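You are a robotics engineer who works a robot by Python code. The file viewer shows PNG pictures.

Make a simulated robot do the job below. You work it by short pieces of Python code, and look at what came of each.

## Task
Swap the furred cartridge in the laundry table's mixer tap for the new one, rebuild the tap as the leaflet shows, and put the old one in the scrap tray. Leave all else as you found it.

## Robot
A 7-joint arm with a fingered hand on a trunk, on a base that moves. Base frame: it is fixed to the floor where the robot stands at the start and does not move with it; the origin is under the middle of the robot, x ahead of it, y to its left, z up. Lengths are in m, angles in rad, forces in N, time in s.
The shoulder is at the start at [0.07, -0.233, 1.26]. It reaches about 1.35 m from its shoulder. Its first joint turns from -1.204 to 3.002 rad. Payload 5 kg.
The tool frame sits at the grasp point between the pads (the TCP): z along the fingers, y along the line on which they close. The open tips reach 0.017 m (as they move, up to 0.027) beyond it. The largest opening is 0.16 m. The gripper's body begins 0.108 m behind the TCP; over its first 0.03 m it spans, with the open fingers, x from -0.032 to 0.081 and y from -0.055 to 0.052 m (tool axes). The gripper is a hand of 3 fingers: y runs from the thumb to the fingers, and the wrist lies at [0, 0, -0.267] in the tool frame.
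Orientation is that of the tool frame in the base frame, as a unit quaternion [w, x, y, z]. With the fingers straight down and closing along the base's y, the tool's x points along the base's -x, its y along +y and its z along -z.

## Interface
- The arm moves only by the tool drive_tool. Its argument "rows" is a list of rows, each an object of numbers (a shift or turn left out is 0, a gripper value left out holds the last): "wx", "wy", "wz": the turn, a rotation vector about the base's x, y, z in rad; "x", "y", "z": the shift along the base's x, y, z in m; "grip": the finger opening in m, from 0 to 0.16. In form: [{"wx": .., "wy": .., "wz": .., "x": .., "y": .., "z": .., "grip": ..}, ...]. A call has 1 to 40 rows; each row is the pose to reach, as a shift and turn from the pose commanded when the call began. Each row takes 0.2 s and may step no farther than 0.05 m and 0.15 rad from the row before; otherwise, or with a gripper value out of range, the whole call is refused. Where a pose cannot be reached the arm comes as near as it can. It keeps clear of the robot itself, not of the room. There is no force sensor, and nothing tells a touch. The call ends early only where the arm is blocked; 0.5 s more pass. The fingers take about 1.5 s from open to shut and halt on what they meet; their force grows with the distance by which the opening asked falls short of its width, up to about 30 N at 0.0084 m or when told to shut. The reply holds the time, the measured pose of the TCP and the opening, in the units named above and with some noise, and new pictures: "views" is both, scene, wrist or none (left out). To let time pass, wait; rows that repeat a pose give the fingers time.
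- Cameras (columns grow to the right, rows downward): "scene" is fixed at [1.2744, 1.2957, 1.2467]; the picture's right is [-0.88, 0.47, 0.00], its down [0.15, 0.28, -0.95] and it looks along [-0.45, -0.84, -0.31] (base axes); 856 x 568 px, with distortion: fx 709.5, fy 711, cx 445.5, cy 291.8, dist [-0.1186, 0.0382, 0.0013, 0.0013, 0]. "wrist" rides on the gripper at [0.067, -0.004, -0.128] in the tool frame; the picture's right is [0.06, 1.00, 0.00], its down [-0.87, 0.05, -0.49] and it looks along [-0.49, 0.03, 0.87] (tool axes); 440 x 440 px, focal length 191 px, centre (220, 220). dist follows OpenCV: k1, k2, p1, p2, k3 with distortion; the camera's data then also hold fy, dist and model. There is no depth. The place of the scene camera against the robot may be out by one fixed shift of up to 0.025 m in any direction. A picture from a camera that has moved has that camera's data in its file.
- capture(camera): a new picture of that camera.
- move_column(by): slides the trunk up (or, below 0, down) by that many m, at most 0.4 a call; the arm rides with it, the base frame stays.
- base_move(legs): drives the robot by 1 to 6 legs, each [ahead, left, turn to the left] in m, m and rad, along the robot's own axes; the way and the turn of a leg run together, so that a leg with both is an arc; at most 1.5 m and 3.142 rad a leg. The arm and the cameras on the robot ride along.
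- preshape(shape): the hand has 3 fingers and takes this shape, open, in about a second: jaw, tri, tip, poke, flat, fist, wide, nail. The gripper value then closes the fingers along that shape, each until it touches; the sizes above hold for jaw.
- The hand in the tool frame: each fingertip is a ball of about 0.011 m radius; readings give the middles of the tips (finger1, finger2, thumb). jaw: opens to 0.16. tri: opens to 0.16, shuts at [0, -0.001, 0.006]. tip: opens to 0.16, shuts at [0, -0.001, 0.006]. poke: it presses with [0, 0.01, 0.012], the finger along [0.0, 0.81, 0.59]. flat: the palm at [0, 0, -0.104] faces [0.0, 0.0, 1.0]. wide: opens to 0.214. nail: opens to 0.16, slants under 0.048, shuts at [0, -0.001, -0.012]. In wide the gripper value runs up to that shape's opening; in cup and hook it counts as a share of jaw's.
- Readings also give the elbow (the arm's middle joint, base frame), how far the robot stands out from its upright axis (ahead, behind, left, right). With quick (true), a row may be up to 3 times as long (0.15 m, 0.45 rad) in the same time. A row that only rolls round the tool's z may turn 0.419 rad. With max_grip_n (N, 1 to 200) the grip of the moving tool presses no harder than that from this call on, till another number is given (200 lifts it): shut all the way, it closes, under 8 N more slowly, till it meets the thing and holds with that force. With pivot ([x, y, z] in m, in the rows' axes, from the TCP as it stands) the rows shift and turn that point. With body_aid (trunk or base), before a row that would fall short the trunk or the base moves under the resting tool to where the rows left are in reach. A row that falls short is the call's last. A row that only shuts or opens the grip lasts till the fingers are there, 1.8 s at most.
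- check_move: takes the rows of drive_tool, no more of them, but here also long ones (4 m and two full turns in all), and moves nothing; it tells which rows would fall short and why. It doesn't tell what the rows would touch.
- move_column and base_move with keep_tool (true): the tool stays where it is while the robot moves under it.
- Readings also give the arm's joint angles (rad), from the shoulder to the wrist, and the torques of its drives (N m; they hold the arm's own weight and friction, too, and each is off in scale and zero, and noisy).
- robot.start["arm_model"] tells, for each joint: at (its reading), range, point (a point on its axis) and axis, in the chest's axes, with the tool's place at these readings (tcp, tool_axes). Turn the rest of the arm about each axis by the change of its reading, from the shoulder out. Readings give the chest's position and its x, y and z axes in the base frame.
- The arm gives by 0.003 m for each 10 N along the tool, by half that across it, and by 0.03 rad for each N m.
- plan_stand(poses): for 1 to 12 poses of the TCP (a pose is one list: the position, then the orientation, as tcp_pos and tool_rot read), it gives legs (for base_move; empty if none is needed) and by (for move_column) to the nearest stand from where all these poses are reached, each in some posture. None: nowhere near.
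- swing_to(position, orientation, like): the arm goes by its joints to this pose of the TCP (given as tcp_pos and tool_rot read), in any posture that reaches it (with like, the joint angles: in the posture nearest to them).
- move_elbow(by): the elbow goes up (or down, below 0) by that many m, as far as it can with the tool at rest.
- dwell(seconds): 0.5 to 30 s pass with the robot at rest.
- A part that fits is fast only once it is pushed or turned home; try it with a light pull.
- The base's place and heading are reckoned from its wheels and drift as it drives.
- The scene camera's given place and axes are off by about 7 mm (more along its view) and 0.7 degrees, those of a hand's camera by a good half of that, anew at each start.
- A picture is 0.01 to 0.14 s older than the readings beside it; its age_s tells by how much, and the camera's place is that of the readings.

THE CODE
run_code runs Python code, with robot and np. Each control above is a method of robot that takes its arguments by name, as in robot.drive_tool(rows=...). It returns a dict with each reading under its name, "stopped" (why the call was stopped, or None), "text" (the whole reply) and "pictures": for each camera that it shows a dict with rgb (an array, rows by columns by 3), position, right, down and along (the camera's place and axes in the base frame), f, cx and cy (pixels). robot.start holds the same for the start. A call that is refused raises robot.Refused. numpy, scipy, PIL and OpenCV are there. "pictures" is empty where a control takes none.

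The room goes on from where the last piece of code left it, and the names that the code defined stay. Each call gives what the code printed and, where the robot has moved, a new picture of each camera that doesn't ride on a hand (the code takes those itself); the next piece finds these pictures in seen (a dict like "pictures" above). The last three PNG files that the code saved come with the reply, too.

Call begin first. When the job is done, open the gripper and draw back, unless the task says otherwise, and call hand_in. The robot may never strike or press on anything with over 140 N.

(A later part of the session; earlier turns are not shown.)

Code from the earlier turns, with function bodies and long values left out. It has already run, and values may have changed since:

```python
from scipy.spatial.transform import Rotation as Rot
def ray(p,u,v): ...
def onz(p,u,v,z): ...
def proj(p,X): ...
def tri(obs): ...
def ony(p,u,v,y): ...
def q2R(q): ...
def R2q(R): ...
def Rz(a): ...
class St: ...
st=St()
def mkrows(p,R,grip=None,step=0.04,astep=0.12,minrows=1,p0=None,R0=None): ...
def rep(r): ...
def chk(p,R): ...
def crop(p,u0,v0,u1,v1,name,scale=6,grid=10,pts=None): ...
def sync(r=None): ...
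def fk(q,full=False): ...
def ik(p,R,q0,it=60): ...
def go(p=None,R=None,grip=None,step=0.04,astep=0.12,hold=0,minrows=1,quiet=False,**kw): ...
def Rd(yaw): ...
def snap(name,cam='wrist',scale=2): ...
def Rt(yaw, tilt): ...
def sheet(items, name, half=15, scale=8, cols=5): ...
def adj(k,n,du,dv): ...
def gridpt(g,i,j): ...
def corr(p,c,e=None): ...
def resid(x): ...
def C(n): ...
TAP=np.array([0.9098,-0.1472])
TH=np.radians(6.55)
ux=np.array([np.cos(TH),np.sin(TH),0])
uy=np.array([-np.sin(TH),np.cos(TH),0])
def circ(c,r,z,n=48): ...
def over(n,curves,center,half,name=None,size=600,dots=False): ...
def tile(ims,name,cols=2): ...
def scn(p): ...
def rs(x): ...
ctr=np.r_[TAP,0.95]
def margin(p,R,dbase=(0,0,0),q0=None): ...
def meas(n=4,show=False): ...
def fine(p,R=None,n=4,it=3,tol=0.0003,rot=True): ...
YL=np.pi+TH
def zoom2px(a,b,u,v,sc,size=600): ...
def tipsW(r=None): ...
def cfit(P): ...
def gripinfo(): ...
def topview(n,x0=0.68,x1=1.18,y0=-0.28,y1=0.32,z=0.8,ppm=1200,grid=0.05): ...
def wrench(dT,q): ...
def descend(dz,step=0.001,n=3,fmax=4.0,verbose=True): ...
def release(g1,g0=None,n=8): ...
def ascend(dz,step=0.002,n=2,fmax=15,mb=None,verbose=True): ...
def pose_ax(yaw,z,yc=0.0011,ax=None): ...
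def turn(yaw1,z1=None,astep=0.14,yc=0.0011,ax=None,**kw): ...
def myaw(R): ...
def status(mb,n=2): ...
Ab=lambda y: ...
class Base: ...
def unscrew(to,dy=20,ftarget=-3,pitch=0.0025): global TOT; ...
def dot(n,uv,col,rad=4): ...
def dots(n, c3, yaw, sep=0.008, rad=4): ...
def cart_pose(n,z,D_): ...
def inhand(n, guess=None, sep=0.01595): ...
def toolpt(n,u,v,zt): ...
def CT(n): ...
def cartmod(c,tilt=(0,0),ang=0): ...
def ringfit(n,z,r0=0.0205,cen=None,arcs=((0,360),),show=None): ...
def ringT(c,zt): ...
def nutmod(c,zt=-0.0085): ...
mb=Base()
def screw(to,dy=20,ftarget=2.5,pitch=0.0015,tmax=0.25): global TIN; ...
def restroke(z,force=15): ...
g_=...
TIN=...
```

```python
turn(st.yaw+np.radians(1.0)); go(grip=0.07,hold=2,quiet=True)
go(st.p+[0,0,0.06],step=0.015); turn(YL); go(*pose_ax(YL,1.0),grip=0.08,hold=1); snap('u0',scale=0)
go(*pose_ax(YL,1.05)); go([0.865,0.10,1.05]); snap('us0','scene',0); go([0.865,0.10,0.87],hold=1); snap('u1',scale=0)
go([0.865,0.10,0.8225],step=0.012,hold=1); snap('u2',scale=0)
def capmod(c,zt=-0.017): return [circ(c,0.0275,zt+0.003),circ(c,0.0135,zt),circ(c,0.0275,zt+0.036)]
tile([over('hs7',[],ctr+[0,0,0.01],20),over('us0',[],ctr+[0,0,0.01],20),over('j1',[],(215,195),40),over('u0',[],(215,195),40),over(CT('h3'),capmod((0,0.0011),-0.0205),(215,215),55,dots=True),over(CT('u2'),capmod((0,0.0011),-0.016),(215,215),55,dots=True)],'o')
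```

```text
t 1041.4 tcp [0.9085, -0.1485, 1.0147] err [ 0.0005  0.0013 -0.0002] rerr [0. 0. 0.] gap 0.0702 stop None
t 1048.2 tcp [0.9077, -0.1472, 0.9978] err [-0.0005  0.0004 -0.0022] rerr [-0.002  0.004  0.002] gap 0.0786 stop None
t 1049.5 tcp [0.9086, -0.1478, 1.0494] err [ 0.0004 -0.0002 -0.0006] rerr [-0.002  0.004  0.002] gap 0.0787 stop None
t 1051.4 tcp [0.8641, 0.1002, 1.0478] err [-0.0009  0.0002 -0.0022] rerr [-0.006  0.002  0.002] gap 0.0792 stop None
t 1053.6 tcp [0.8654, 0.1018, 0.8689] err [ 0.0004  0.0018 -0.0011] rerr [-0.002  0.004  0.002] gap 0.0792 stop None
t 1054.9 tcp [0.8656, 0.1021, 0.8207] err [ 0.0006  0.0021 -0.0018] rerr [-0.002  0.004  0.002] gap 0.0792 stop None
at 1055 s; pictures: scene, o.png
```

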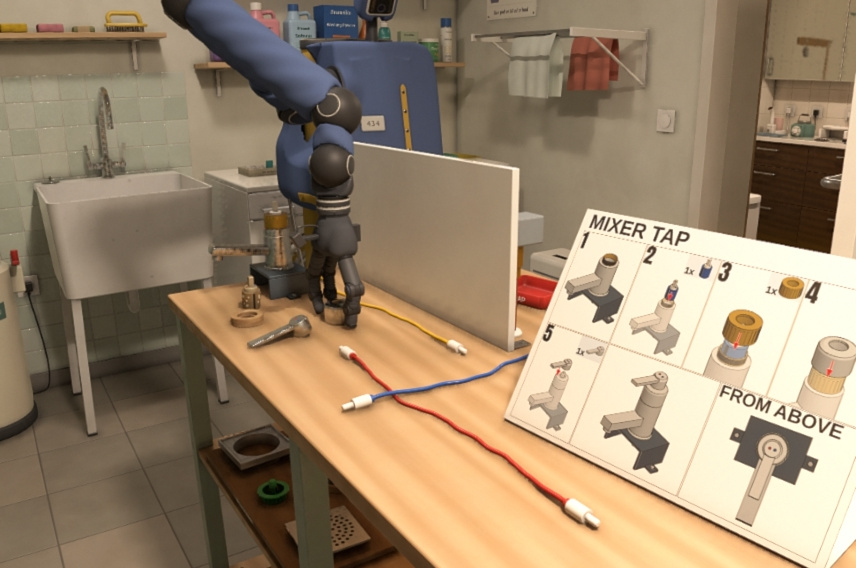

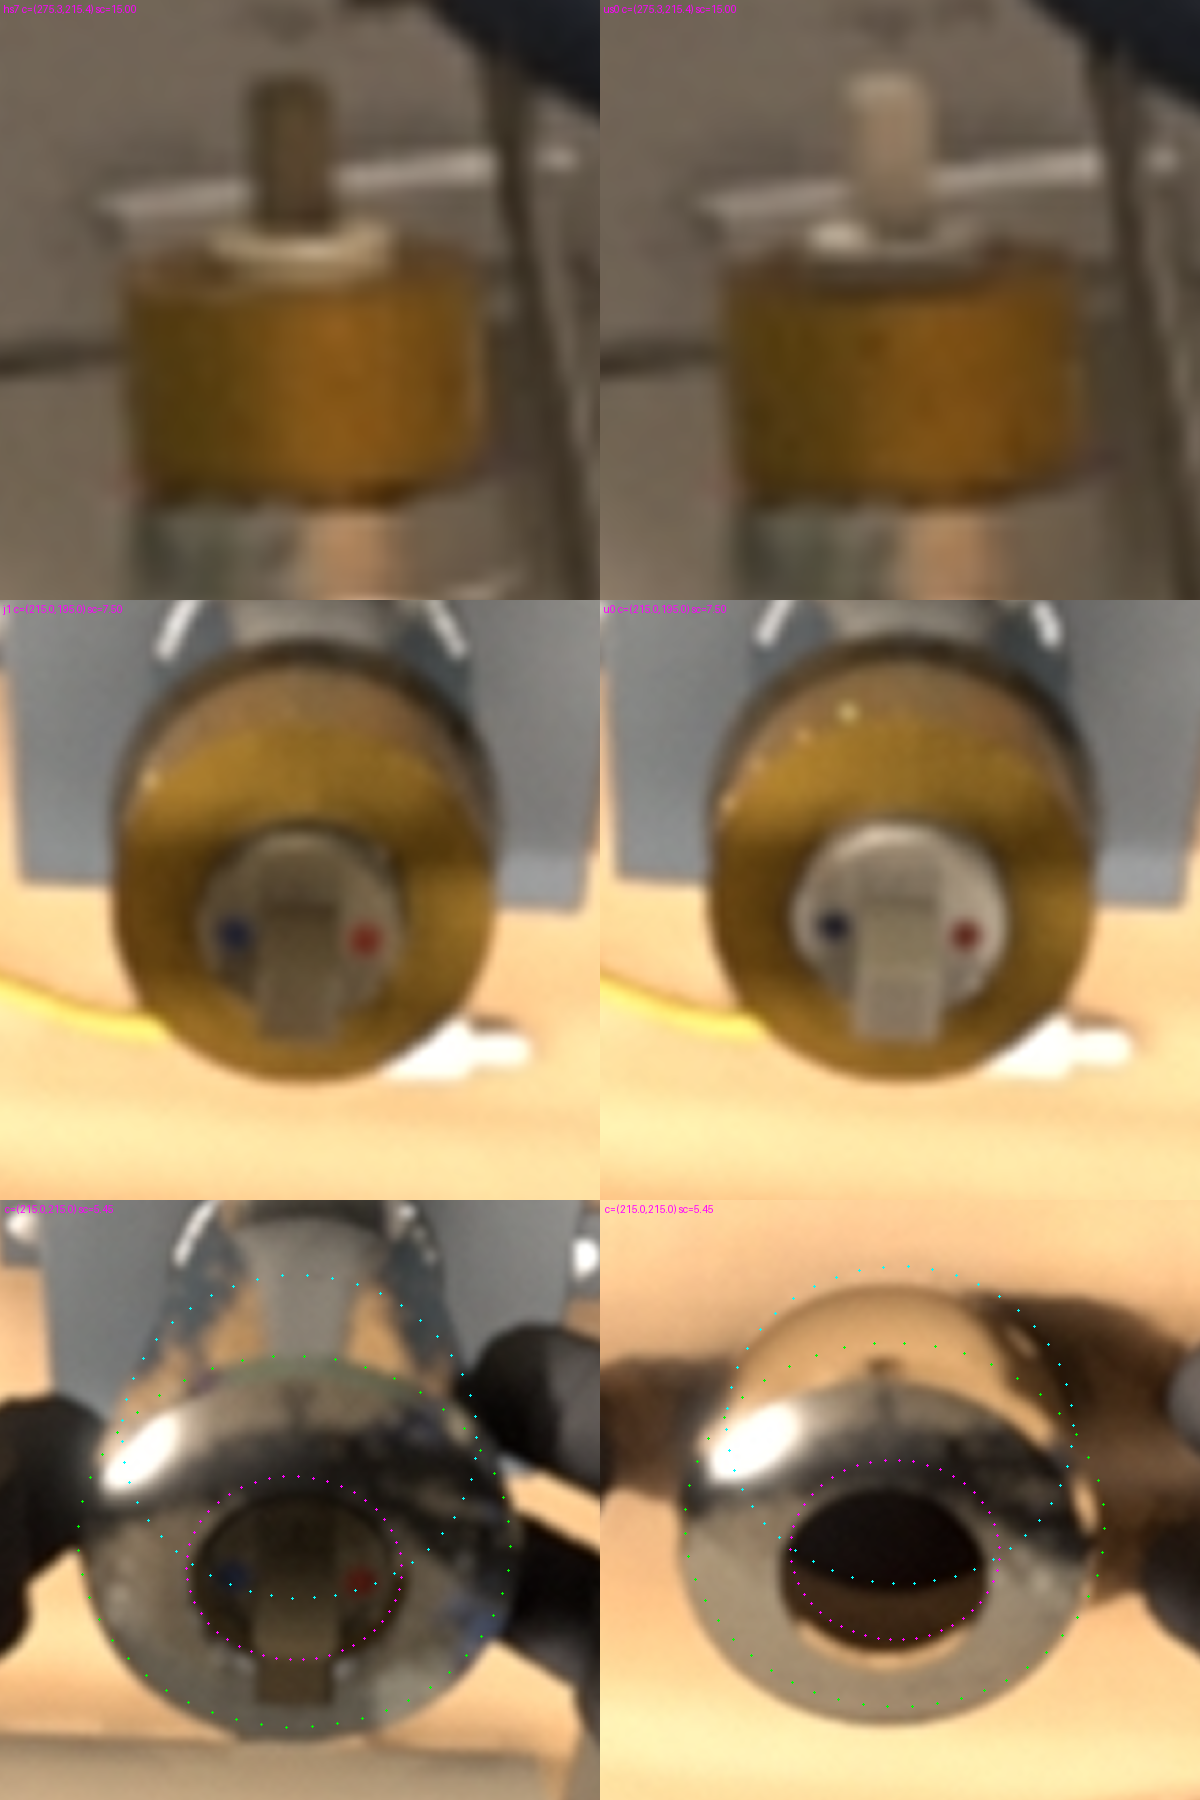

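```python
go(st.p+st.R.apply([-0.0015,-0.0014,0]),hold=1)
go(grip=0.0,max_grip_n=6,hold=5,quiet=True); go(grip=0.0,max_grip_n=20,hold=2); gripinfo()
go(st.p+[0,0,0.03],step=0.008); snap('u3',scale=0); go([st.p[0],st.p[1],1.05]); go(*pose_ax(YL,1.05)); st.yaw=YL
go(*pose_ax(YL,1.0),step=0.01,hold=1); snap('u4',scale=0); snap('us4','scene',0)
tile([over(CT('h6'),capmod((-0.0013,0.0015),-0.0205),(215,205),55,dots=True),over(CT('u4'),capmod((-0.0013,0.0015),-0.016),(215,205),55,dots=True),over('hs6',[],ctr+[0,0,0.025],25),over('us4',[],ctr+[0,0,0.025],25)],'o')
over(CT('u3'),capmod((-0.0013,0.0015),-0.016),(215,205),55,'o2',dots=True)
```

```text
t 1055.4 tcp [0.864, 0.1023, 0.8198] err [ 0.0006  0.0011 -0.0027] rerr [-0.002  0.004  0.002] gap 0.0792 stop None
t 1058.5 tcp [0.8642, 0.1023, 0.8198] err [ 0.0008  0.0011 -0.0027] rerr [-0.002  0.004  0.002] gap 0.0487 stop None
tips [[0.0156, 0.0349, 0.0059], [-0.0151, 0.0361, 0.0064], [0.0002, -0.0348, 0.0033]] gap 0.0487 centre tool [-0.0011  0.002 ] r 0.0259 world [0.8634 0.1002] z [0.8139 0.8135 0.8164]
t 1059.7 tcp [0.8636, 0.1007, 0.8516] err [ 0.0002 -0.0005 -0.0009] rerr [-0.     0.004  0.002] gap 0.0487 stop None
t 1061.2 tcp [0.8635, 0.102, 1.0487] err [ 0.0001  0.0008 -0.0013] rerr [-0.     0.004  0.002] gap 0.0488 stop None
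t 1063.0 tcp [0.9094, -0.1465, 1.0498] err [ 0.0012  0.0011 -0.0002] rerr [0.002 0.004 0.002] gap 0.0488 stop None
t 1064.6 tcp [0.9073, -0.1473, 0.9995] err [-0.0009  0.0003 -0.0005] rerr [-0.     0.004  0.004] gap 0.0488 stop None
at 1065 s; pictures: scene, o.png, o2.png
```

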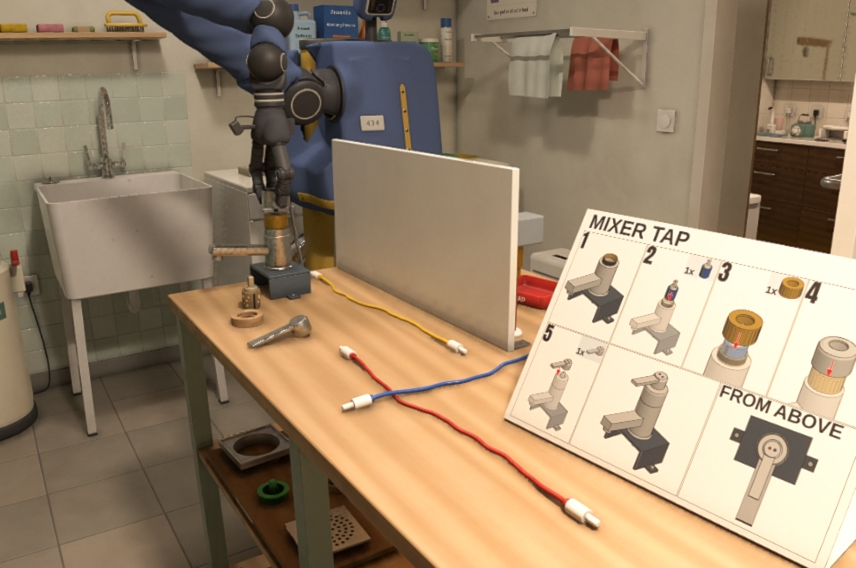

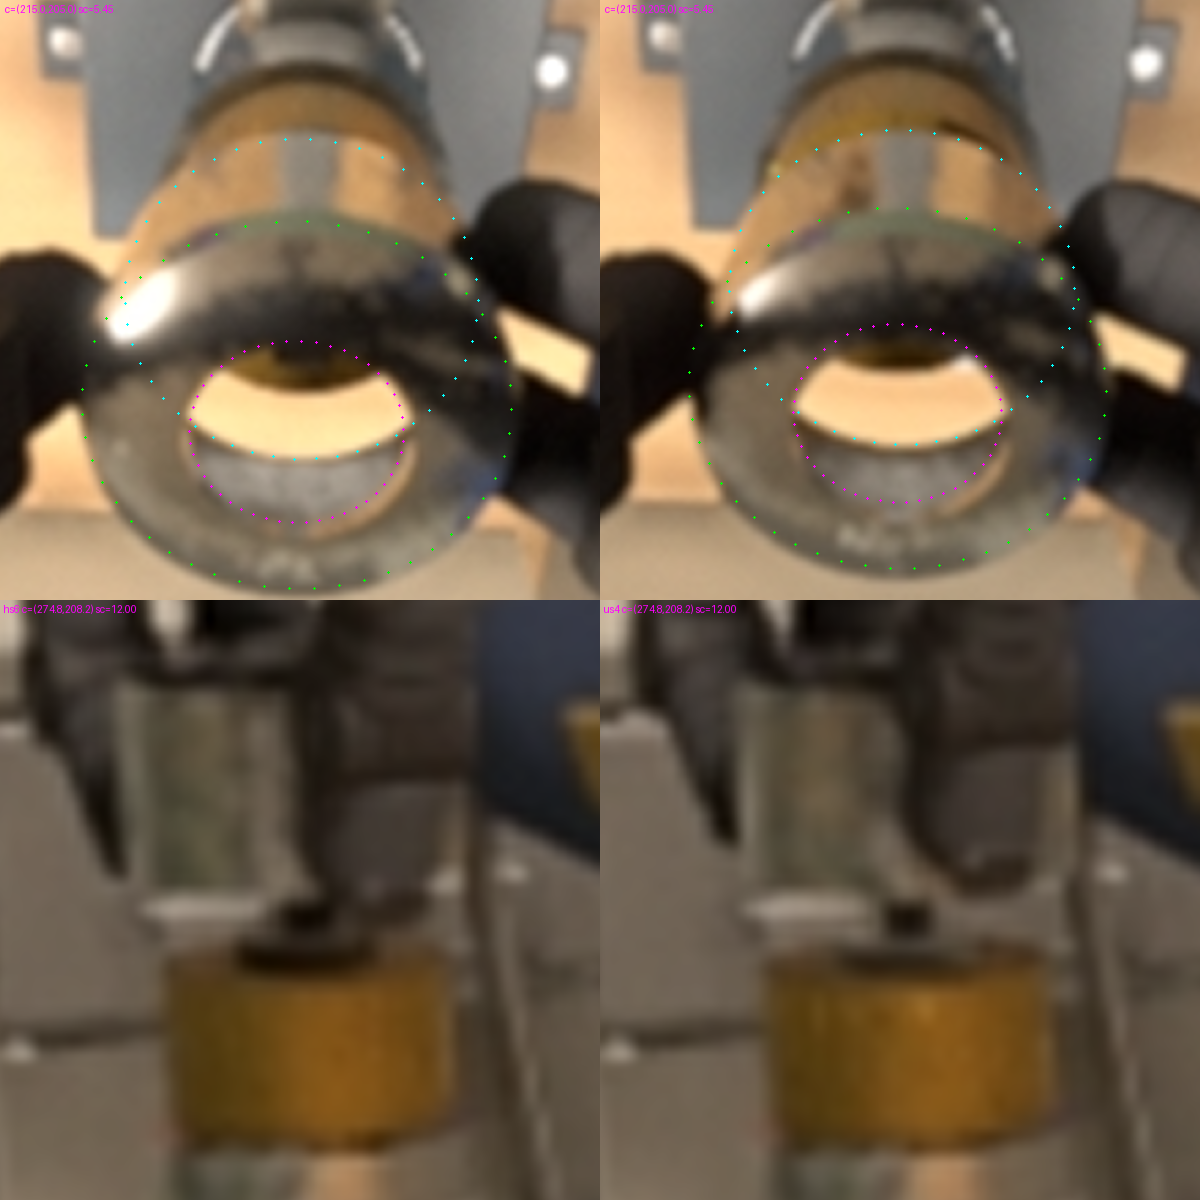

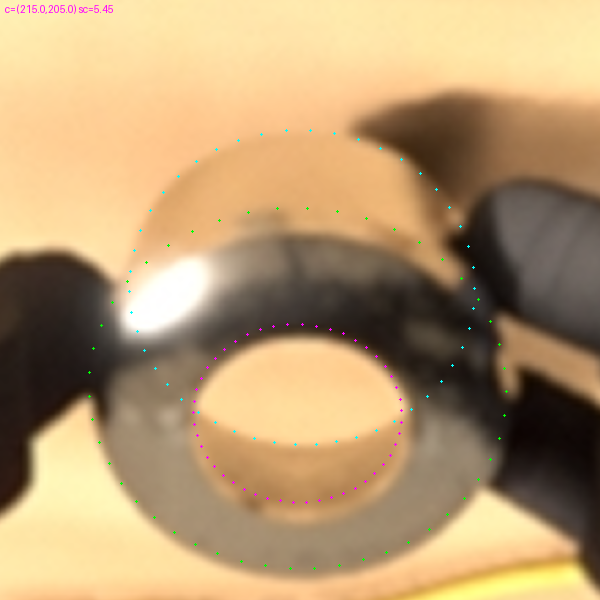

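```python
go(st.p+0.0025*ux+0.0007*uy+[0,0,-0.0001],hold=1); snap('u5',scale=0); snap('us5','scene',0)
go(st.p+[0,0,-0.012],step=0.004,hold=1); snap('u6',scale=0); snap('us6','scene',0)
tile([over(CT('h5'),[],(215,205),55),over(CT('u6'),[],(215,205),55),over('us5',[],ctr+[0,0,0.025],25),over('us6',[],ctr+[0,0,0.025],25)],'o')
```

```text
t 1065.1 tcp [0.91, -0.1442, 0.9995] err [-0.0006  0.0024 -0.0004] rerr [-0.     0.004  0.004] gap 0.0488 stop None
t 1066.2 tcp [0.911, -0.1462, 0.9877] err [ 0.0004  0.0004 -0.0002] rerr [-0.     0.004  0.004] gap 0.0488 stop None
at 1066 s; pictures: scene, o.png
```

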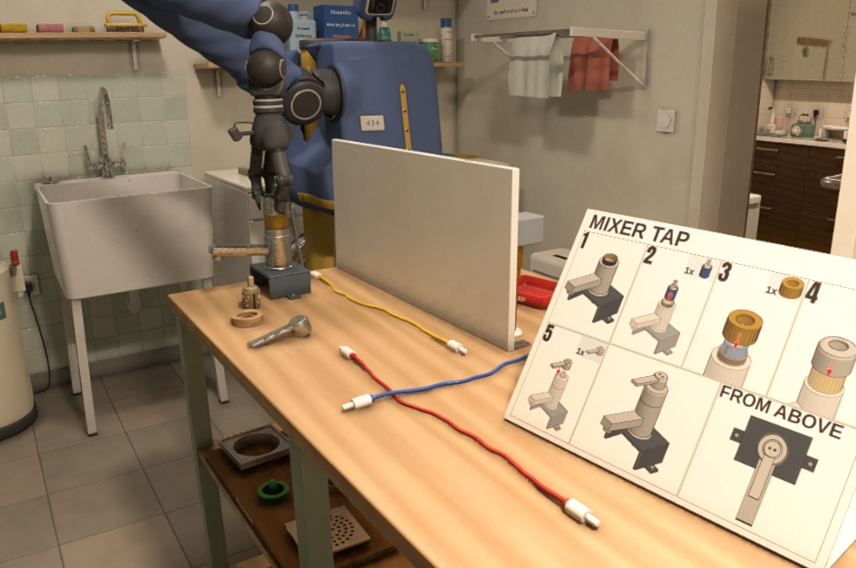

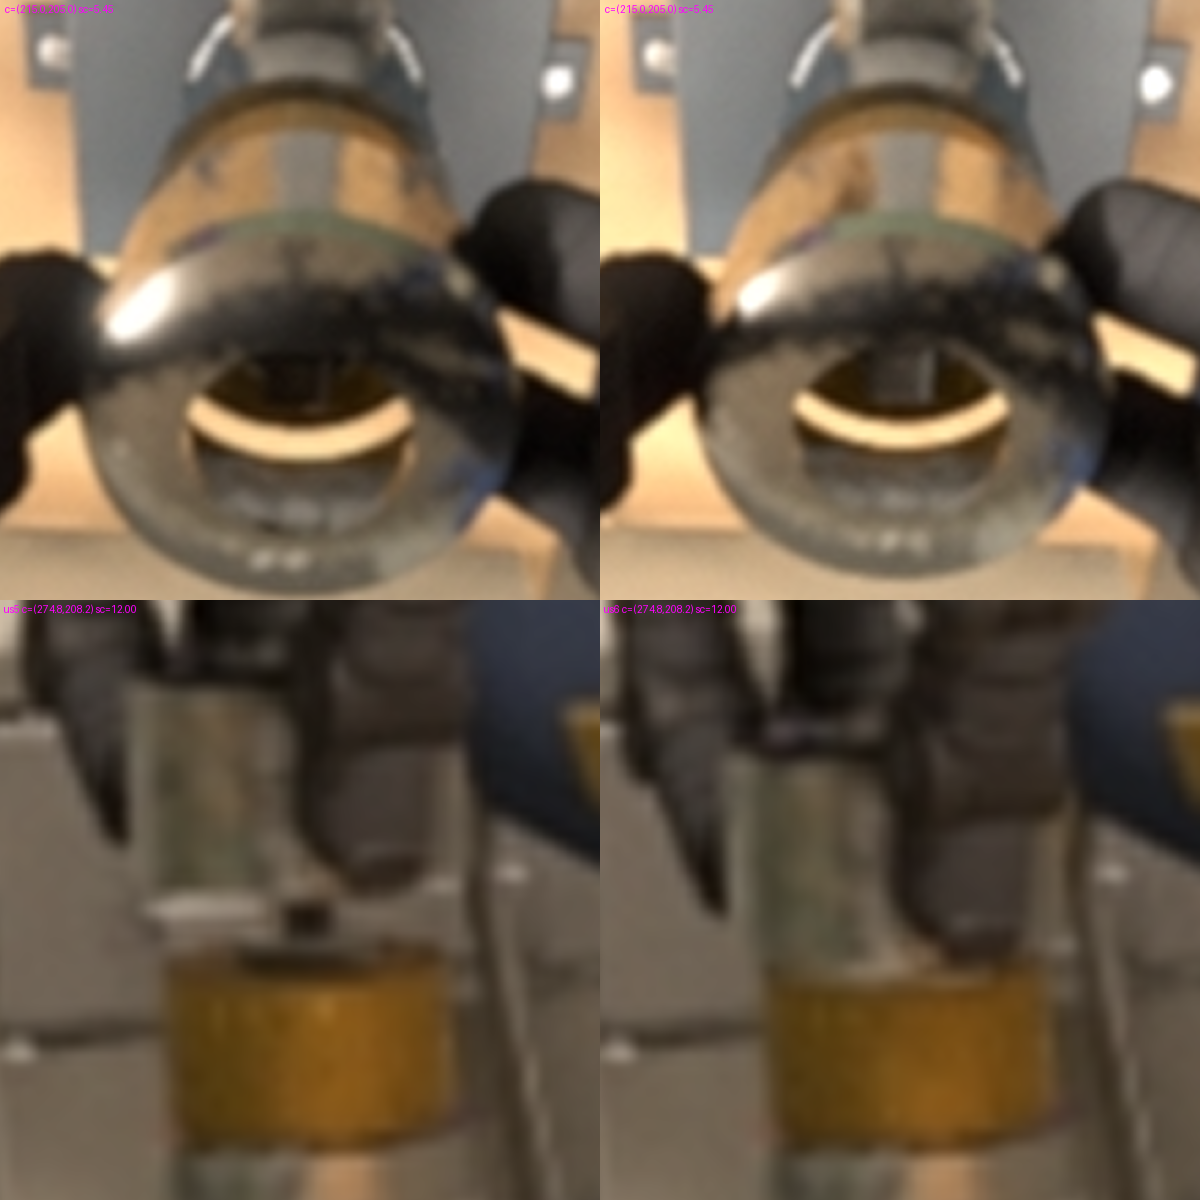

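```python
print(descend(0.038,fmax=5,n=2)); snap('u7',scale=0); snap('us7','scene',0)
tile([over(CT('h3'),[],(215,215),55),over(CT('u7'),[],(215,215),55),over('fs6',[],ctr+[0,0,0.0],25),over('us7',[],ctr+[0,0,0.0],25)],'o')
```

```text
zc 0.9859 zm 0.9852 dxy [-0.0007  0.0019] F [ 0.1 -0.2  0.2] T7 0.01 gap 0.0488
zc 0.9849 zm 0.9839 dxy [-0.0005  0.0018] F [-0.4 -0.   0.2] T7 -0.05 gap 0.0487
zc 0.9839 zm 0.9830 dxy [-0.0006  0.0009] F [-0.4 -0.1 -0.4] T7 -0.06 gap 0.0487
zc 0.9829 zm 0.9820 dxy [-0.001   0.0007] F [-0.2  0.   0.3] T7 -0.12 gap 0.0487
zc 0.9819 zm 0.9800 dxy [-0.0006  0.0011] F [-0.2 -0.4 -0.2] T7 -0.08 gap 0.0487
zc 0.9809 zm 0.9812 dxy [-0.0004  0.0001] F [-0.5 -0.2  0. ] T7 -0.07 gap 0.0487
zc 0.9799 zm 0.9788 dxy [-0.0005  0.0008] F [-0.3  0.1 -0.4] T7 -0.09 gap 0.0487
zc 0.9789 zm 0.9775 dxy [0.0005 0.0015] F [-0.2  0.2  0.5] T7 -0.05 gap 0.0487
zc 0.9779 zm 0.9774 dxy [-0.0006  0.0015] F [-0.1  0.  -0.4] T7 -0.07 gap 0.0487
zc 0.9769 zm 0.9764 dxy [0.0008 0.0018] F [-0.2 -0.  -0.2] T7 -0.05 gap 0.0487
zc 0.9759 zm 0.9743 dxy [-0.0002  0.0011] F [ 0.   0.2 -0. ] T7 -0.00 gap 0.0487
zc 0.9749 zm 0.9758 dxy [-0.0001  0.0013] F [-0.1  0.1 -0.9] T7 -0.04 gap 0.0487
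zc 0.9739 zm 0.9729 dxy [0.0005 0.0015] F [-0.4 -0.3  0.3] T7 -0.10 gap 0.0487
zc 0.9729 zm 0.9721 dxy [-0.0003  0.0019] F [-0.2  0.4 -0.4] T7 0.02 gap 0.0487
zc 0.9719 zm 0.9705 dxy [-0.0005  0.0005] F [-0.2  0.3 -0.4] T7 -0.10 gap 0.0487
zc 0.9709 zm 0.9709 dxy [-0.0003  0.0001] F [ 0.3  0.2 -0.3] T7 0.01 gap 0.0487
zc 0.9699 zm 0.9685 dxy [-0.0012  0.0008] F [-0.2  0.1 -0.4] T7 -0.06 gap 0.0487
zc 0.9689 zm 0.9674 dxy [-0.0001  0.0011] F [-0.2  0.2  0.2] T7 -0.07 gap 0.0487
zc 0.9679 zm 0.9661 dxy [0.     0.0008] F [-0.2  0.3 -0.9] T7 -0.01 gap 0.0487
zc 0.9669 zm 0.9652 dxy [-0.0008  0.0003] F [ 0.2  0.5 -0.6] T7 -0.05 gap 0.0487
zc 0.9659 zm 0.9659 dxy [0.0002 0.0014] F [ 0.   0.1 -0.2] T7 -0.05 gap 0.0487
zc 0.9649 zm 0.9636 dxy [0.     0.0022] F [-0.3  0.4 -0.4] T7 -0.06 gap 0.0487
zc 0.9639 zm 0.9647 dxy [-0.001   0.0017] F [ 0.1  0.2 -0.5] T7 -0.03 gap 0.0487
zc 0.9629 zm 0.9618 dxy [-0.0004  0.0008] F [ 0.1  0.3 -0. ] T7 -0.03 gap 0.0487
zc 0.9619 zm 0.9602 dxy [-0.0003  0.0021] F [-0.   0.4 -0.2] T7 -0.02 gap 0.0487
zc 0.9609 zm 0.9590 dxy [-0.0019  0.0018] F [-0.2  0.3 -0.4] T7 -0.03 gap 0.0487
zc 0.9599 zm 0.9604 dxy [0.0014 0.0014] F [ 0.1  0.4 -0.6] T7 -0.13 gap 0.0487
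zc 0.9589 zm 0.9574 dxy [-0.0011  0.0017] F [-0.   0.  -0.1] T7 -0.06 gap 0.0487
zc 0.9579 zm 0.9564 dxy [0.0004 0.0006] F [-0.1  0.5 -0.6] T7 -0.05 gap 0.0487
zc 0.9569 zm 0.9563 dxy [-0.0004  0.0015] F [-0.   1.  -0.3] T7 -0.01 gap 0.0487
zc 0.9559 zm 0.9546 dxy [-0.0011  0.0007] F [ 0.5  0.7 -0.1] T7 -0.02 gap 0.0487
zc 0.9549 zm 0.9544 dxy [-0.0007  0.0008] F [-0.7  0.3  1.3] T7 -0.07 gap 0.0488
zc 0.9539 zm 0.9545 dxy [0.0007 0.0004] F [ 2.5 -3.1  6.6] T7 -0.04 gap 0.0488
True
at 1119 s; pictures: scene, o.png
```

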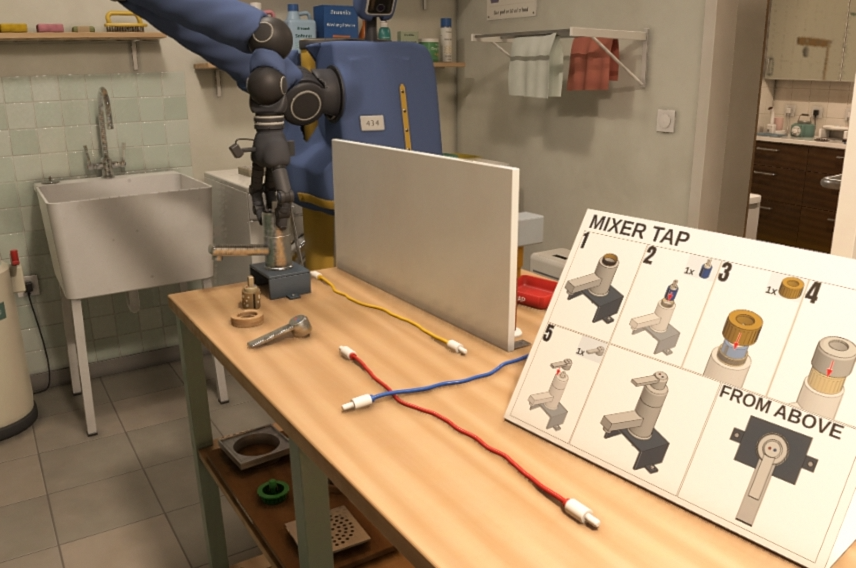

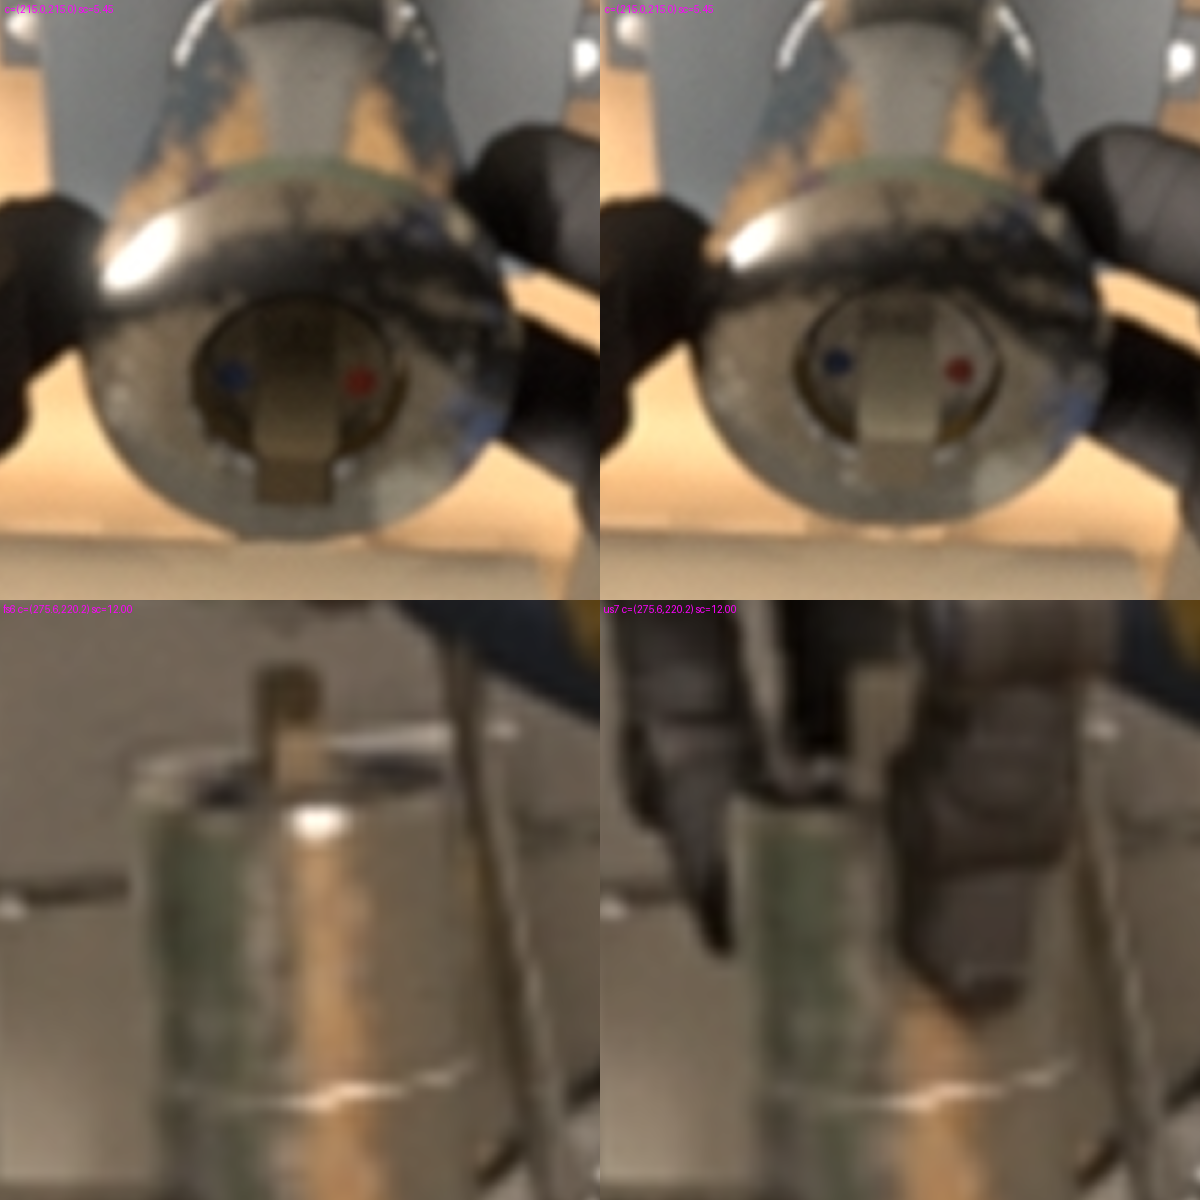

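```python
mb=Base()
for k in range(5):
    go(st.p+[0,0,-0.001],quiet=True); m=status(mb,3)
    if m.F[2]>15: break
print('pull')
for k in range(14):
    go(st.p+[0,0,0.001 if m.F[2]>3 else 0.0005],quiet=True); m=status(mb,4)
    if m.F[2]<-3 or st.p[2]>0.9575: break
```

```text
yaw 186.6 lag -0.22 zc 0.9529 zm 0.9545 dxy [0.0007 0.0004] F [ 3.  -3.   5.7] T7 -0.37 gap 0.0488 j7 -0.72
yaw 186.6 lag -0.22 zc 0.9519 zm 0.9543 dxy [0.0007 0.0004] F [ 2.5 -2.9  7.9] T7 -0.41 gap 0.0488 j7 -0.72
yaw 186.6 lag -0.22 zc 0.9509 zm 0.9541 dxy [0.0007 0.0005] F [ 2.7 -3.4 10.6] T7 -0.35 gap 0.0490 j7 -0.72
yaw 186.6 lag -0.22 zc 0.9499 zm 0.9540 dxy [0.0007 0.0016] F [ 3.  -3.7 13.3] T7 -0.39 gap 0.0495 j7 -0.72
yaw 186.6 lag -0.22 zc 0.9489 zm 0.9540 dxy [0.0007 0.0016] F [ 3.1 -3.5 13.1] T7 -0.38 gap 0.0495 j7 -0.72
pull
yaw 186.6 lag -0.22 zc 0.9499 zm 0.9540 dxy [0.0007 0.0016] F [ 3.  -3.6 13. ] T7 -0.37 gap 0.0495 j7 -0.72
yaw 186.6 lag -0.22 zc 0.9509 zm 0.9541 dxy [0.0007 0.0014] F [ 4.3 -1.3 10.6] T7 -0.38 gap 0.0495 j7 -0.72
yaw 186.6 lag -0.22 zc 0.9519 zm 0.9542 dxy [0.0007 0.0015] F [ 2.9 -3.3  9.4] T7 -0.38 gap 0.0495 j7 -0.72
yaw 186.6 lag -0.22 zc 0.9529 zm 0.9543 dxy [0.0008 0.0015] F [ 2.5 -3.   6.3] T7 -0.34 gap 0.0495 j7 -0.72
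yaw 186.6 lag -0.22 zc 0.9539 zm 0.9543 dxy [0.0018 0.0015] F [ 2.3 -3.   4.5] T7 -0.37 gap 0.0495 j7 -0.72
yaw 186.6 lag -0.22 zc 0.9549 zm 0.9544 dxy [0.0018 0.0014] F [ 2.4 -2.3  1.3] T7 -0.35 gap 0.0495 j7 -0.72
yaw 186.6 lag -0.22 zc 0.9554 zm 0.9544 dxy [0.0018 0.0014] F [ 2.1 -2.3  1.7] T7 -0.35 gap 0.0495 j7 -0.72
yaw 186.6 lag -0.10 zc 0.9559 zm 0.9543 dxy [0.0009 0.0004] F [ 3.6  0.  -0.5] T7 -0.35 gap 0.0482 j7 -0.72
yaw 186.6 lag -0.10 zc 0.9564 zm 0.9543 dxy [0.0009 0.0004] F [ 3.5 -0.2 -0.5] T7 -0.40 gap 0.0482 j7 -0.72
yaw 186.6 lag -0.13 zc 0.9569 zm 0.9544 dxy [0.001  0.0006] F [ 2.8 -1.1 -1.7] T7 -0.39 gap 0.0481 j7 -0.72
yaw 186.6 lag -0.10 zc 0.9574 zm 0.9547 dxy [0.001  0.0007] F [ 2.3 -1.5 -3.9] T7 -0.40 gap 0.0479 j7 -0.72
at 1154 s; pictures: scene
```

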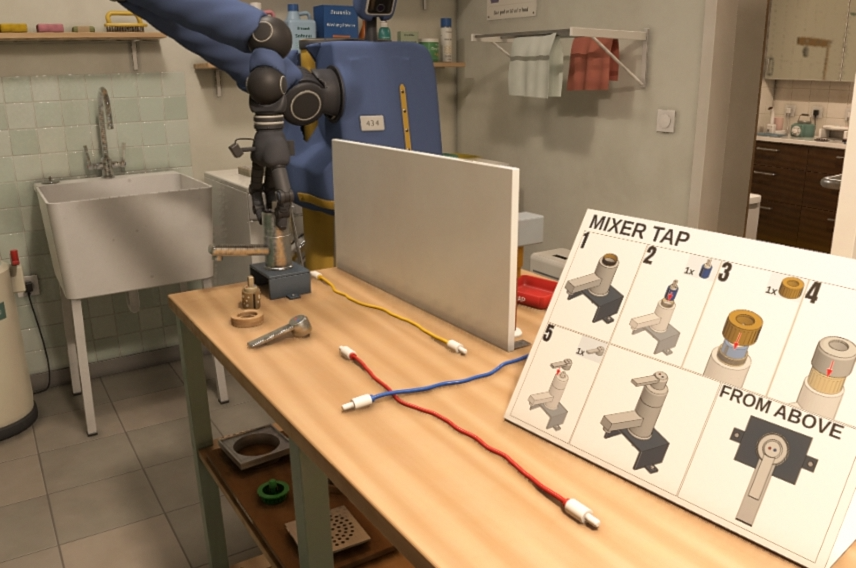

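```python
go([st.p[0],st.p[1],0.9515],step=0.002,hold=1,quiet=True); status(mb,2); go([st.p[0],st.p[1],0.9545],quiet=True)
go(grip=0.08,hold=3,quiet=True); go([st.p[0],st.p[1],1.02],step=0.015,hold=1); snap('v0',scale=0)
go([st.p[0],st.p[1],1.05]); go([0.96,0.14,1.05]); snap('vs0','scene',0)
go([0.965,0.142,0.87],hold=1); snap('v1',scale=0)
go([0.985,0.14,0.90]); go([0.985,0.14,0.87],Rd(YL+np.pi/2),astep=0.2,hold=1); snap('v2',scale=0); snap('vs2','scene',0)
go([0.985,0.14,0.90]); go([0.985,0.14,0.90],Rd(YL),astep=0.3); go([0.985,0.14,0.87],Rd(YL-np.pi/2),astep=0.2,hold=1); snap('v3',scale=0)
cl=np.array([0.99,0.145,0.815])
tile([over(n,[],cl,90,size=700) for n in ['v1','v2','v3']]+[over('vs0',[],cl,40,size=700)],'o')
tile([over('h1',[],(215,190),45),over('v0',[],(215,190),45),over('fs6',[],ctr+[0,0,0.0],25),over('vs0',[],ctr+[0,0,0.0],25)],'o2')
```

```text
yaw 186.6 lag -0.22 zc 0.9515 zm 0.9538 dxy [0.0008 0.0007] F [ 5.  -1.9  8.7] T7 -0.41 gap 0.0478 j7 -0.72
t 1159.7 tcp [0.9112, -0.1441, 1.0193] err [ 0.0006  0.0025 -0.0007] rerr [-0.     0.004  0.004] gap 0.0798 stop None
t 1160.5 tcp [0.9114, -0.1437, 1.0482] err [ 0.0008  0.0029 -0.0018] rerr [-0.     0.004  0.004] gap 0.0799 stop None
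t 1163.2 tcp [0.9603, 0.1425, 1.048] err [ 0.0003  0.0025 -0.002 ] rerr [-0.     0.004  0.004] gap 0.0799 stop None
t 1164.9 tcp [0.9647, 0.1437, 0.8684] err [-0.0003  0.0017 -0.0016] rerr [-0.     0.004  0.004] gap 0.0799 stop None
t 1166.2 tcp [0.9854, 0.1412, 0.898] err [ 0.0004  0.0012 -0.002 ] rerr [-0.     0.004  0.004] gap 0.0799 stop None
Traceback (most recent call last):
  File "code70", line 5, in <module>
    go([0.985,0.14,0.90]); go([0.985,0.14,0.87],Rd(YL+np.pi/2),astep=0.2,hold=1); snap('v2',scale=0); snap('vs2','scene',0)
                           ~~^^^^^^^^^^^^^^^^^^^^^^^^^^^^^^^^^^^^^^^^^^^^^^^^^^^
  File "code7", line 7, in go
    r=robot.drive_tool(rows=rows,**kw)
Refused: row 1 steps farther than a row can; nothing moved
at 1166 s; pictures: scene
```

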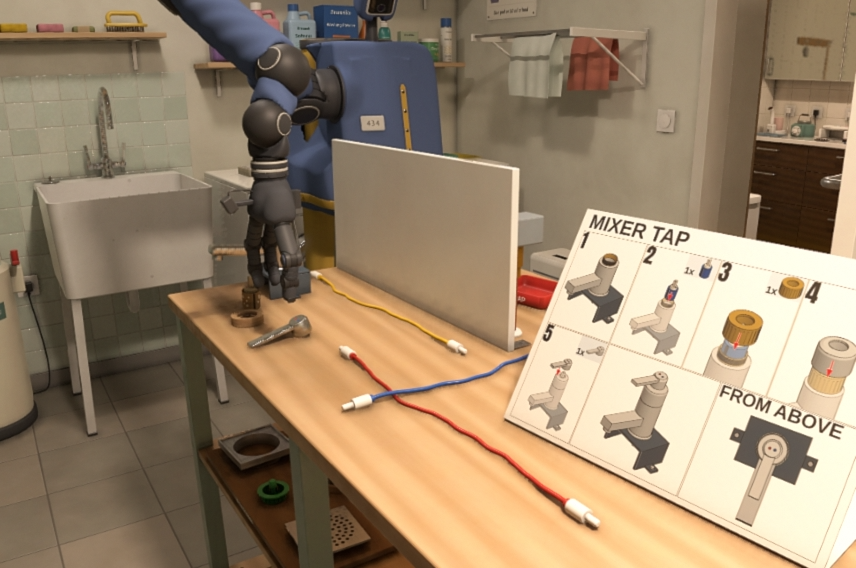

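```python
go([0.985,0.14,0.87],Rd(YL+np.pi/2),astep=0.14,hold=1); snap('v2',scale=0); snap('vs2','scene',0)
go([0.985,0.14,0.87],Rd(YL),astep=0.3); go([0.985,0.14,0.87],Rd(YL-np.pi/2),astep=0.3,hold=1); snap('v3',scale=0)
cl=np.array([0.99,0.145,0.815])
tile([over(n,[],cl,90,size=700) for n in ['v1','v2','v3']]+[over('vs0',[],cl,40,size=700)],'o')
tile([over('h1',[],(215,190),45),over('v0',[],(215,190),45),over('fs6',[],ctr+[0,0,0.0],25),over('vs0',[],ctr+[0,0,0.0],25)],'o2')
```

```text
t 1169.8 tcp [0.984, 0.1411, 0.8679] err [-0.001   0.0011 -0.0021] rerr [-0.003 -0.003 -0.001] gap 0.0799 stop None
t 1171.4 tcp [0.9853, 0.1408, 0.868] err [ 0.0003  0.0008 -0.002 ] rerr [-0.     0.004 -0.004] gap 0.0799 stop None
t 1173.2 tcp [0.9855, 0.1419, 0.8684] err [ 0.0005  0.0019 -0.0016] rerr [-0.002  0.007 -0.001] gap 0.0799 stop None
at 1173 s; pictures: scene, o.png, o2.png
```

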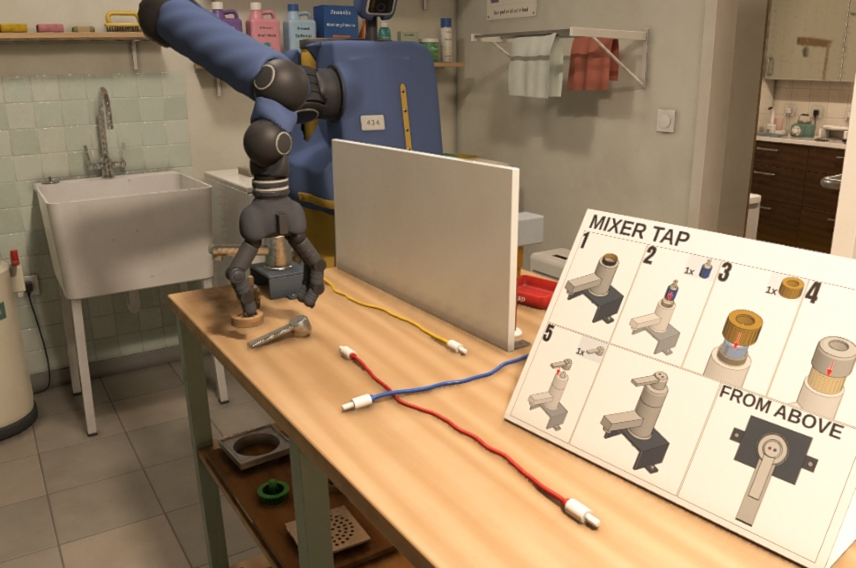

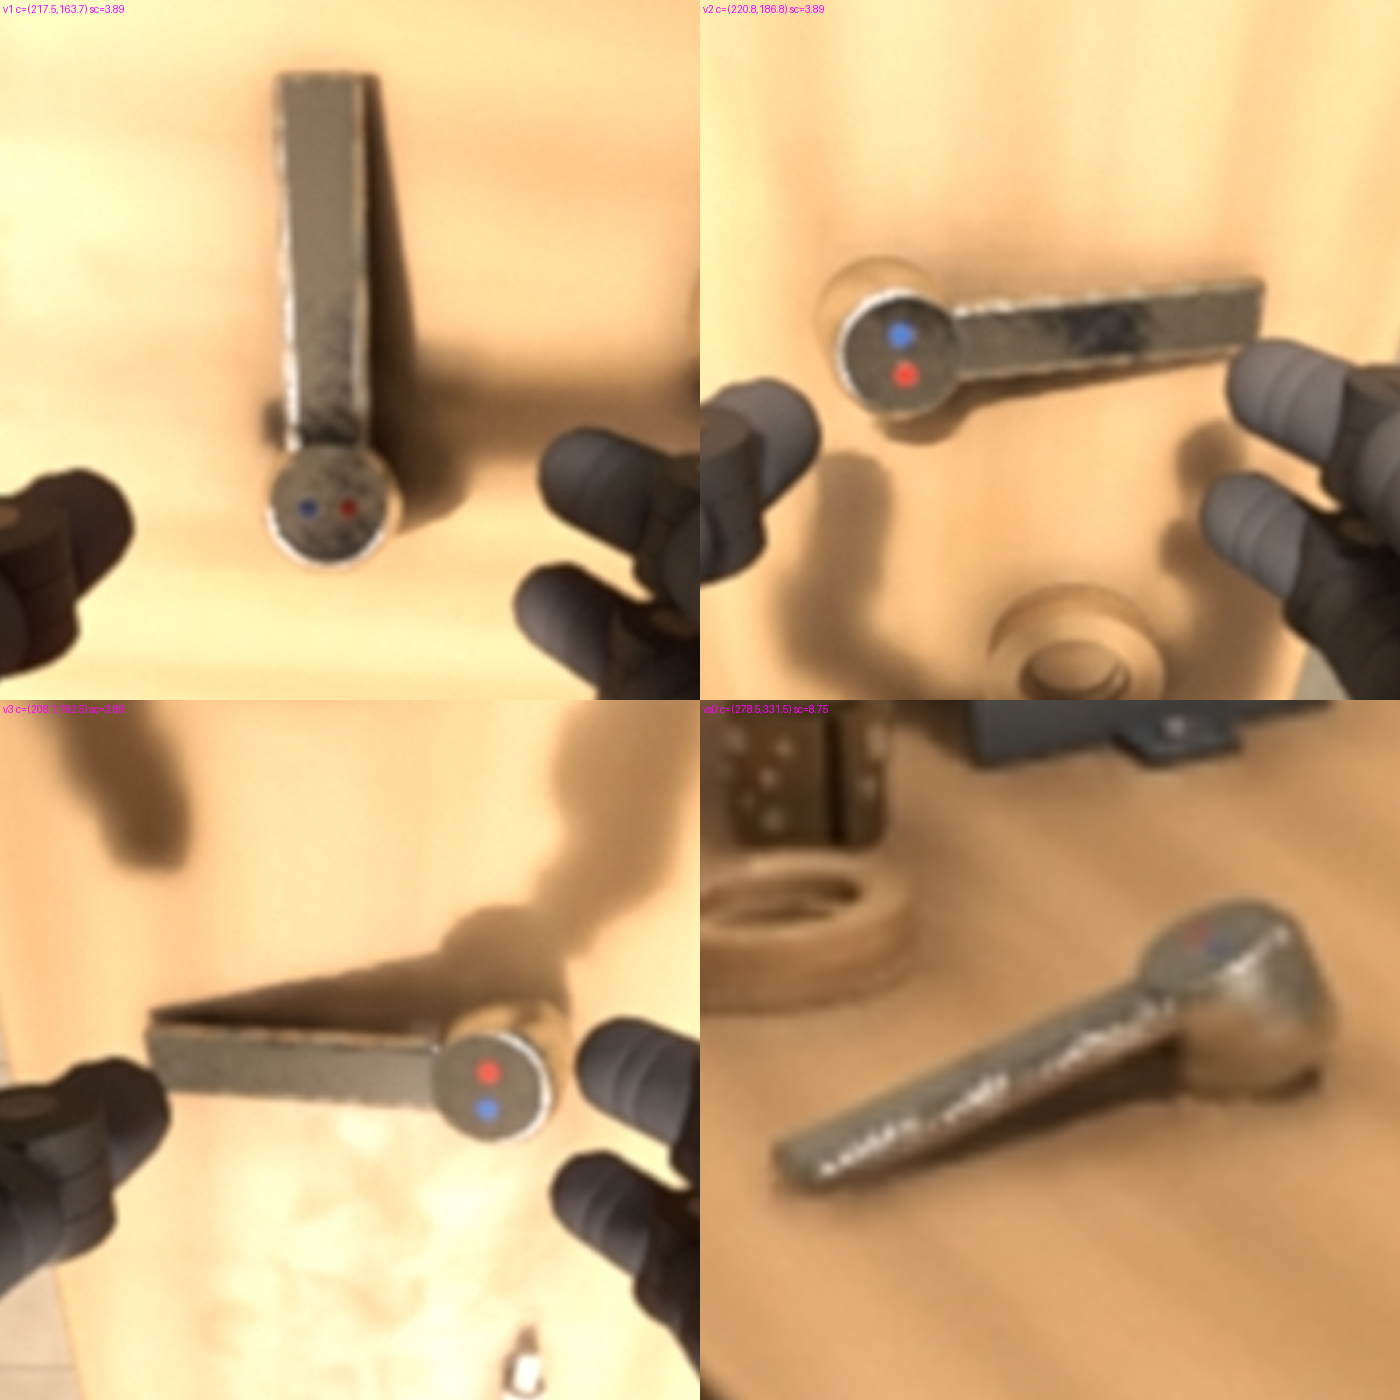

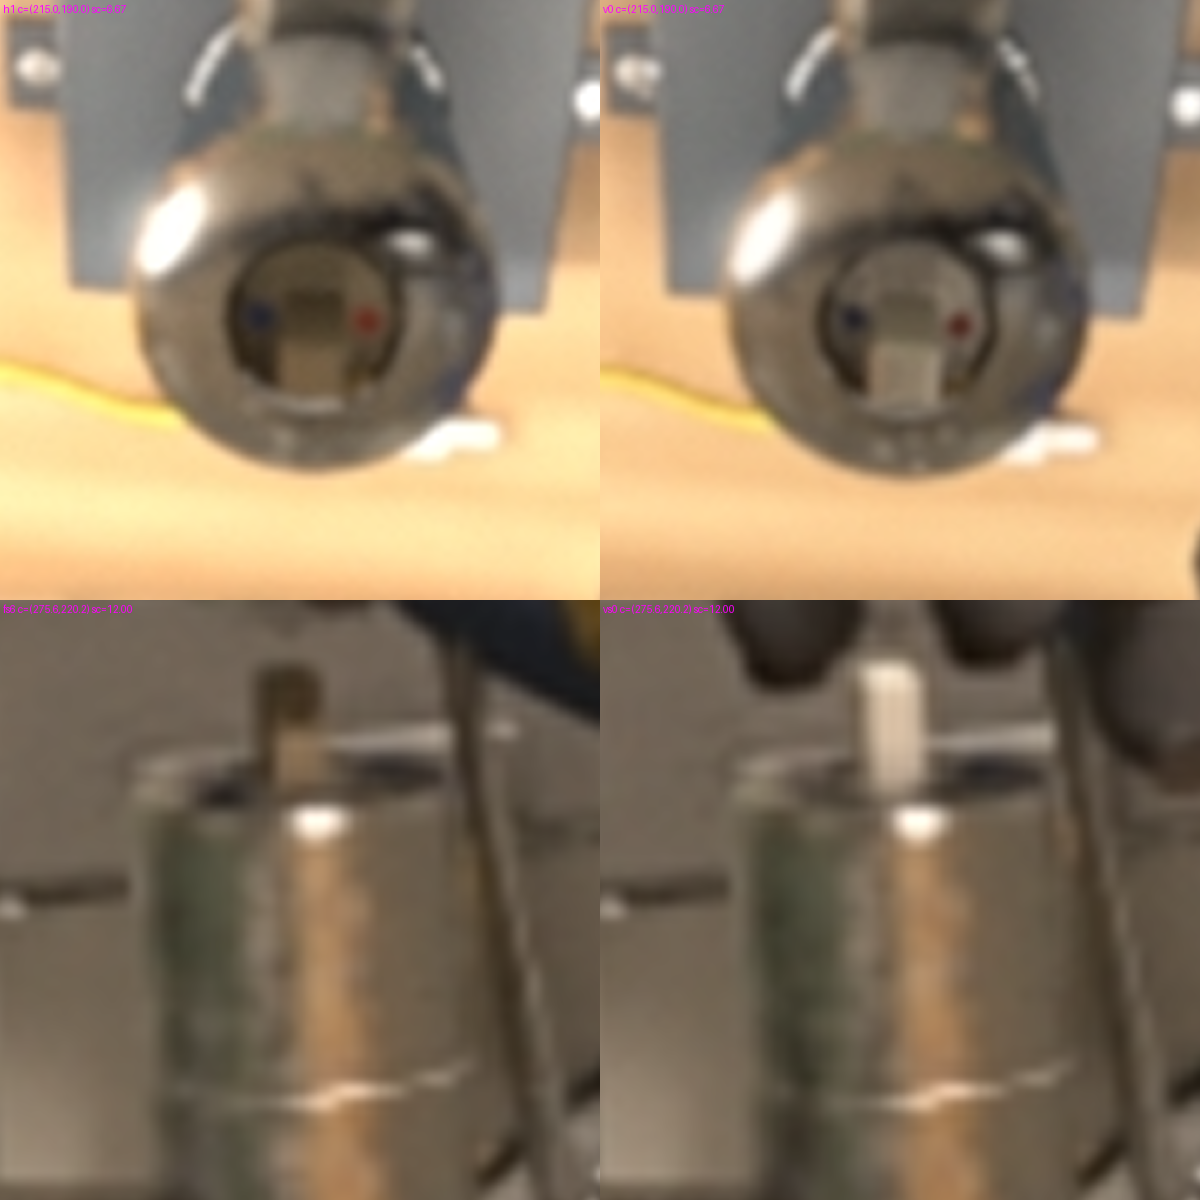

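```python
LP=dict(L=0.095,w=0.009,zt=-0.004,zb=-0.010,r0=0.0155,r1=0.017,H=0.028)
def levmod(c,R):
    f=lambda P:R.apply(P)+c; g=LP
    def rect(z): 
        P=np.array([[0.014,g['w'],z],[g['L'],g['w'],z],[g['L'],-g['w'],z],[0.014,-g['w'],z]])
        return np.concatenate([np.linspace(P[0],P[1],20),np.linspace(P[1],P[2],6),np.linspace(P[2],P[3],20)])
    return [f(circ((0,0),g['r0'],0)),f(rect(g['zt'])),f(rect(g['zb'])),f(circ((0,0),g['r1'],-g['H'])),f(np.array([[0,0.005,0],[0,-0.005,0]]))]
cs=np.r_[TAP,1.001]
tile([over(n,levmod(cs,Rz(TH)),cs+0.04*ux-[0,0,0.01],h,dots=True) for n,h in [('c2',65),('c3',70),('e4',55),('S0',33)]],'o')
DL={'v1':(zoom2px(308,508,217.5,163.7,3.89,700),zoom2px(349,508,217.5,163.7,3.89,700)),'v2':(zoom2px(200,335,220.8,186.8,3.89,700),zoom2px(206,375,220.8,186.8,3.89,700)),'v3':(zoom2px(487,409,206.1,192.5,3.89,700),zoom2px(489,372,206.1,192.5,3.89,700))}
print(proj(C('v3'),cl))
u3,v3=proj(C('v3'),cl)[0]; DL['v3']=(zoom2px(487,409,u3,v3,3.89,700),zoom2px(489,372,u3,v3,3.89,700))
DL={n:(dot(n,a,'b'),dot(n,b,'r')) for n,(a,b) in DL.items()}
DL['g4']=(dot('g4',(208.5,180.3),'b'),dot('g4',(218,180.3),'r'))
XB,rb=tri([(C(n),*DL[n][0]) for n in DL]); XR,rr=tri([(C(n),*DL[n][1]) for n in DL]); print(XB,XR,np.round(rb,4),np.round(rr,4),np.linalg.norm(XB-XR))
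cL=(XB+XR)/2; RL=Rz(np.radians(12))*Rot.from_rotvec([0,np.radians(14),0])
tile([over(n,levmod(cL,RL),cl,h,dots=True) for n,h in [('v1',80),('v2',70),('v3',70),('vs0',36)]],'o2')
```

```text
[[208.10728587 192.45097024]]
[0.9541396  0.14902472 0.83075989] [0.95606451 0.13911478 0.83096473] [0.0008 0.0009 0.0002 0.0016] [0.0007 0.0009 0.0003 0.0015] 0.010097234975826505
at 1173 s; pictures: o.png, o2.png
```

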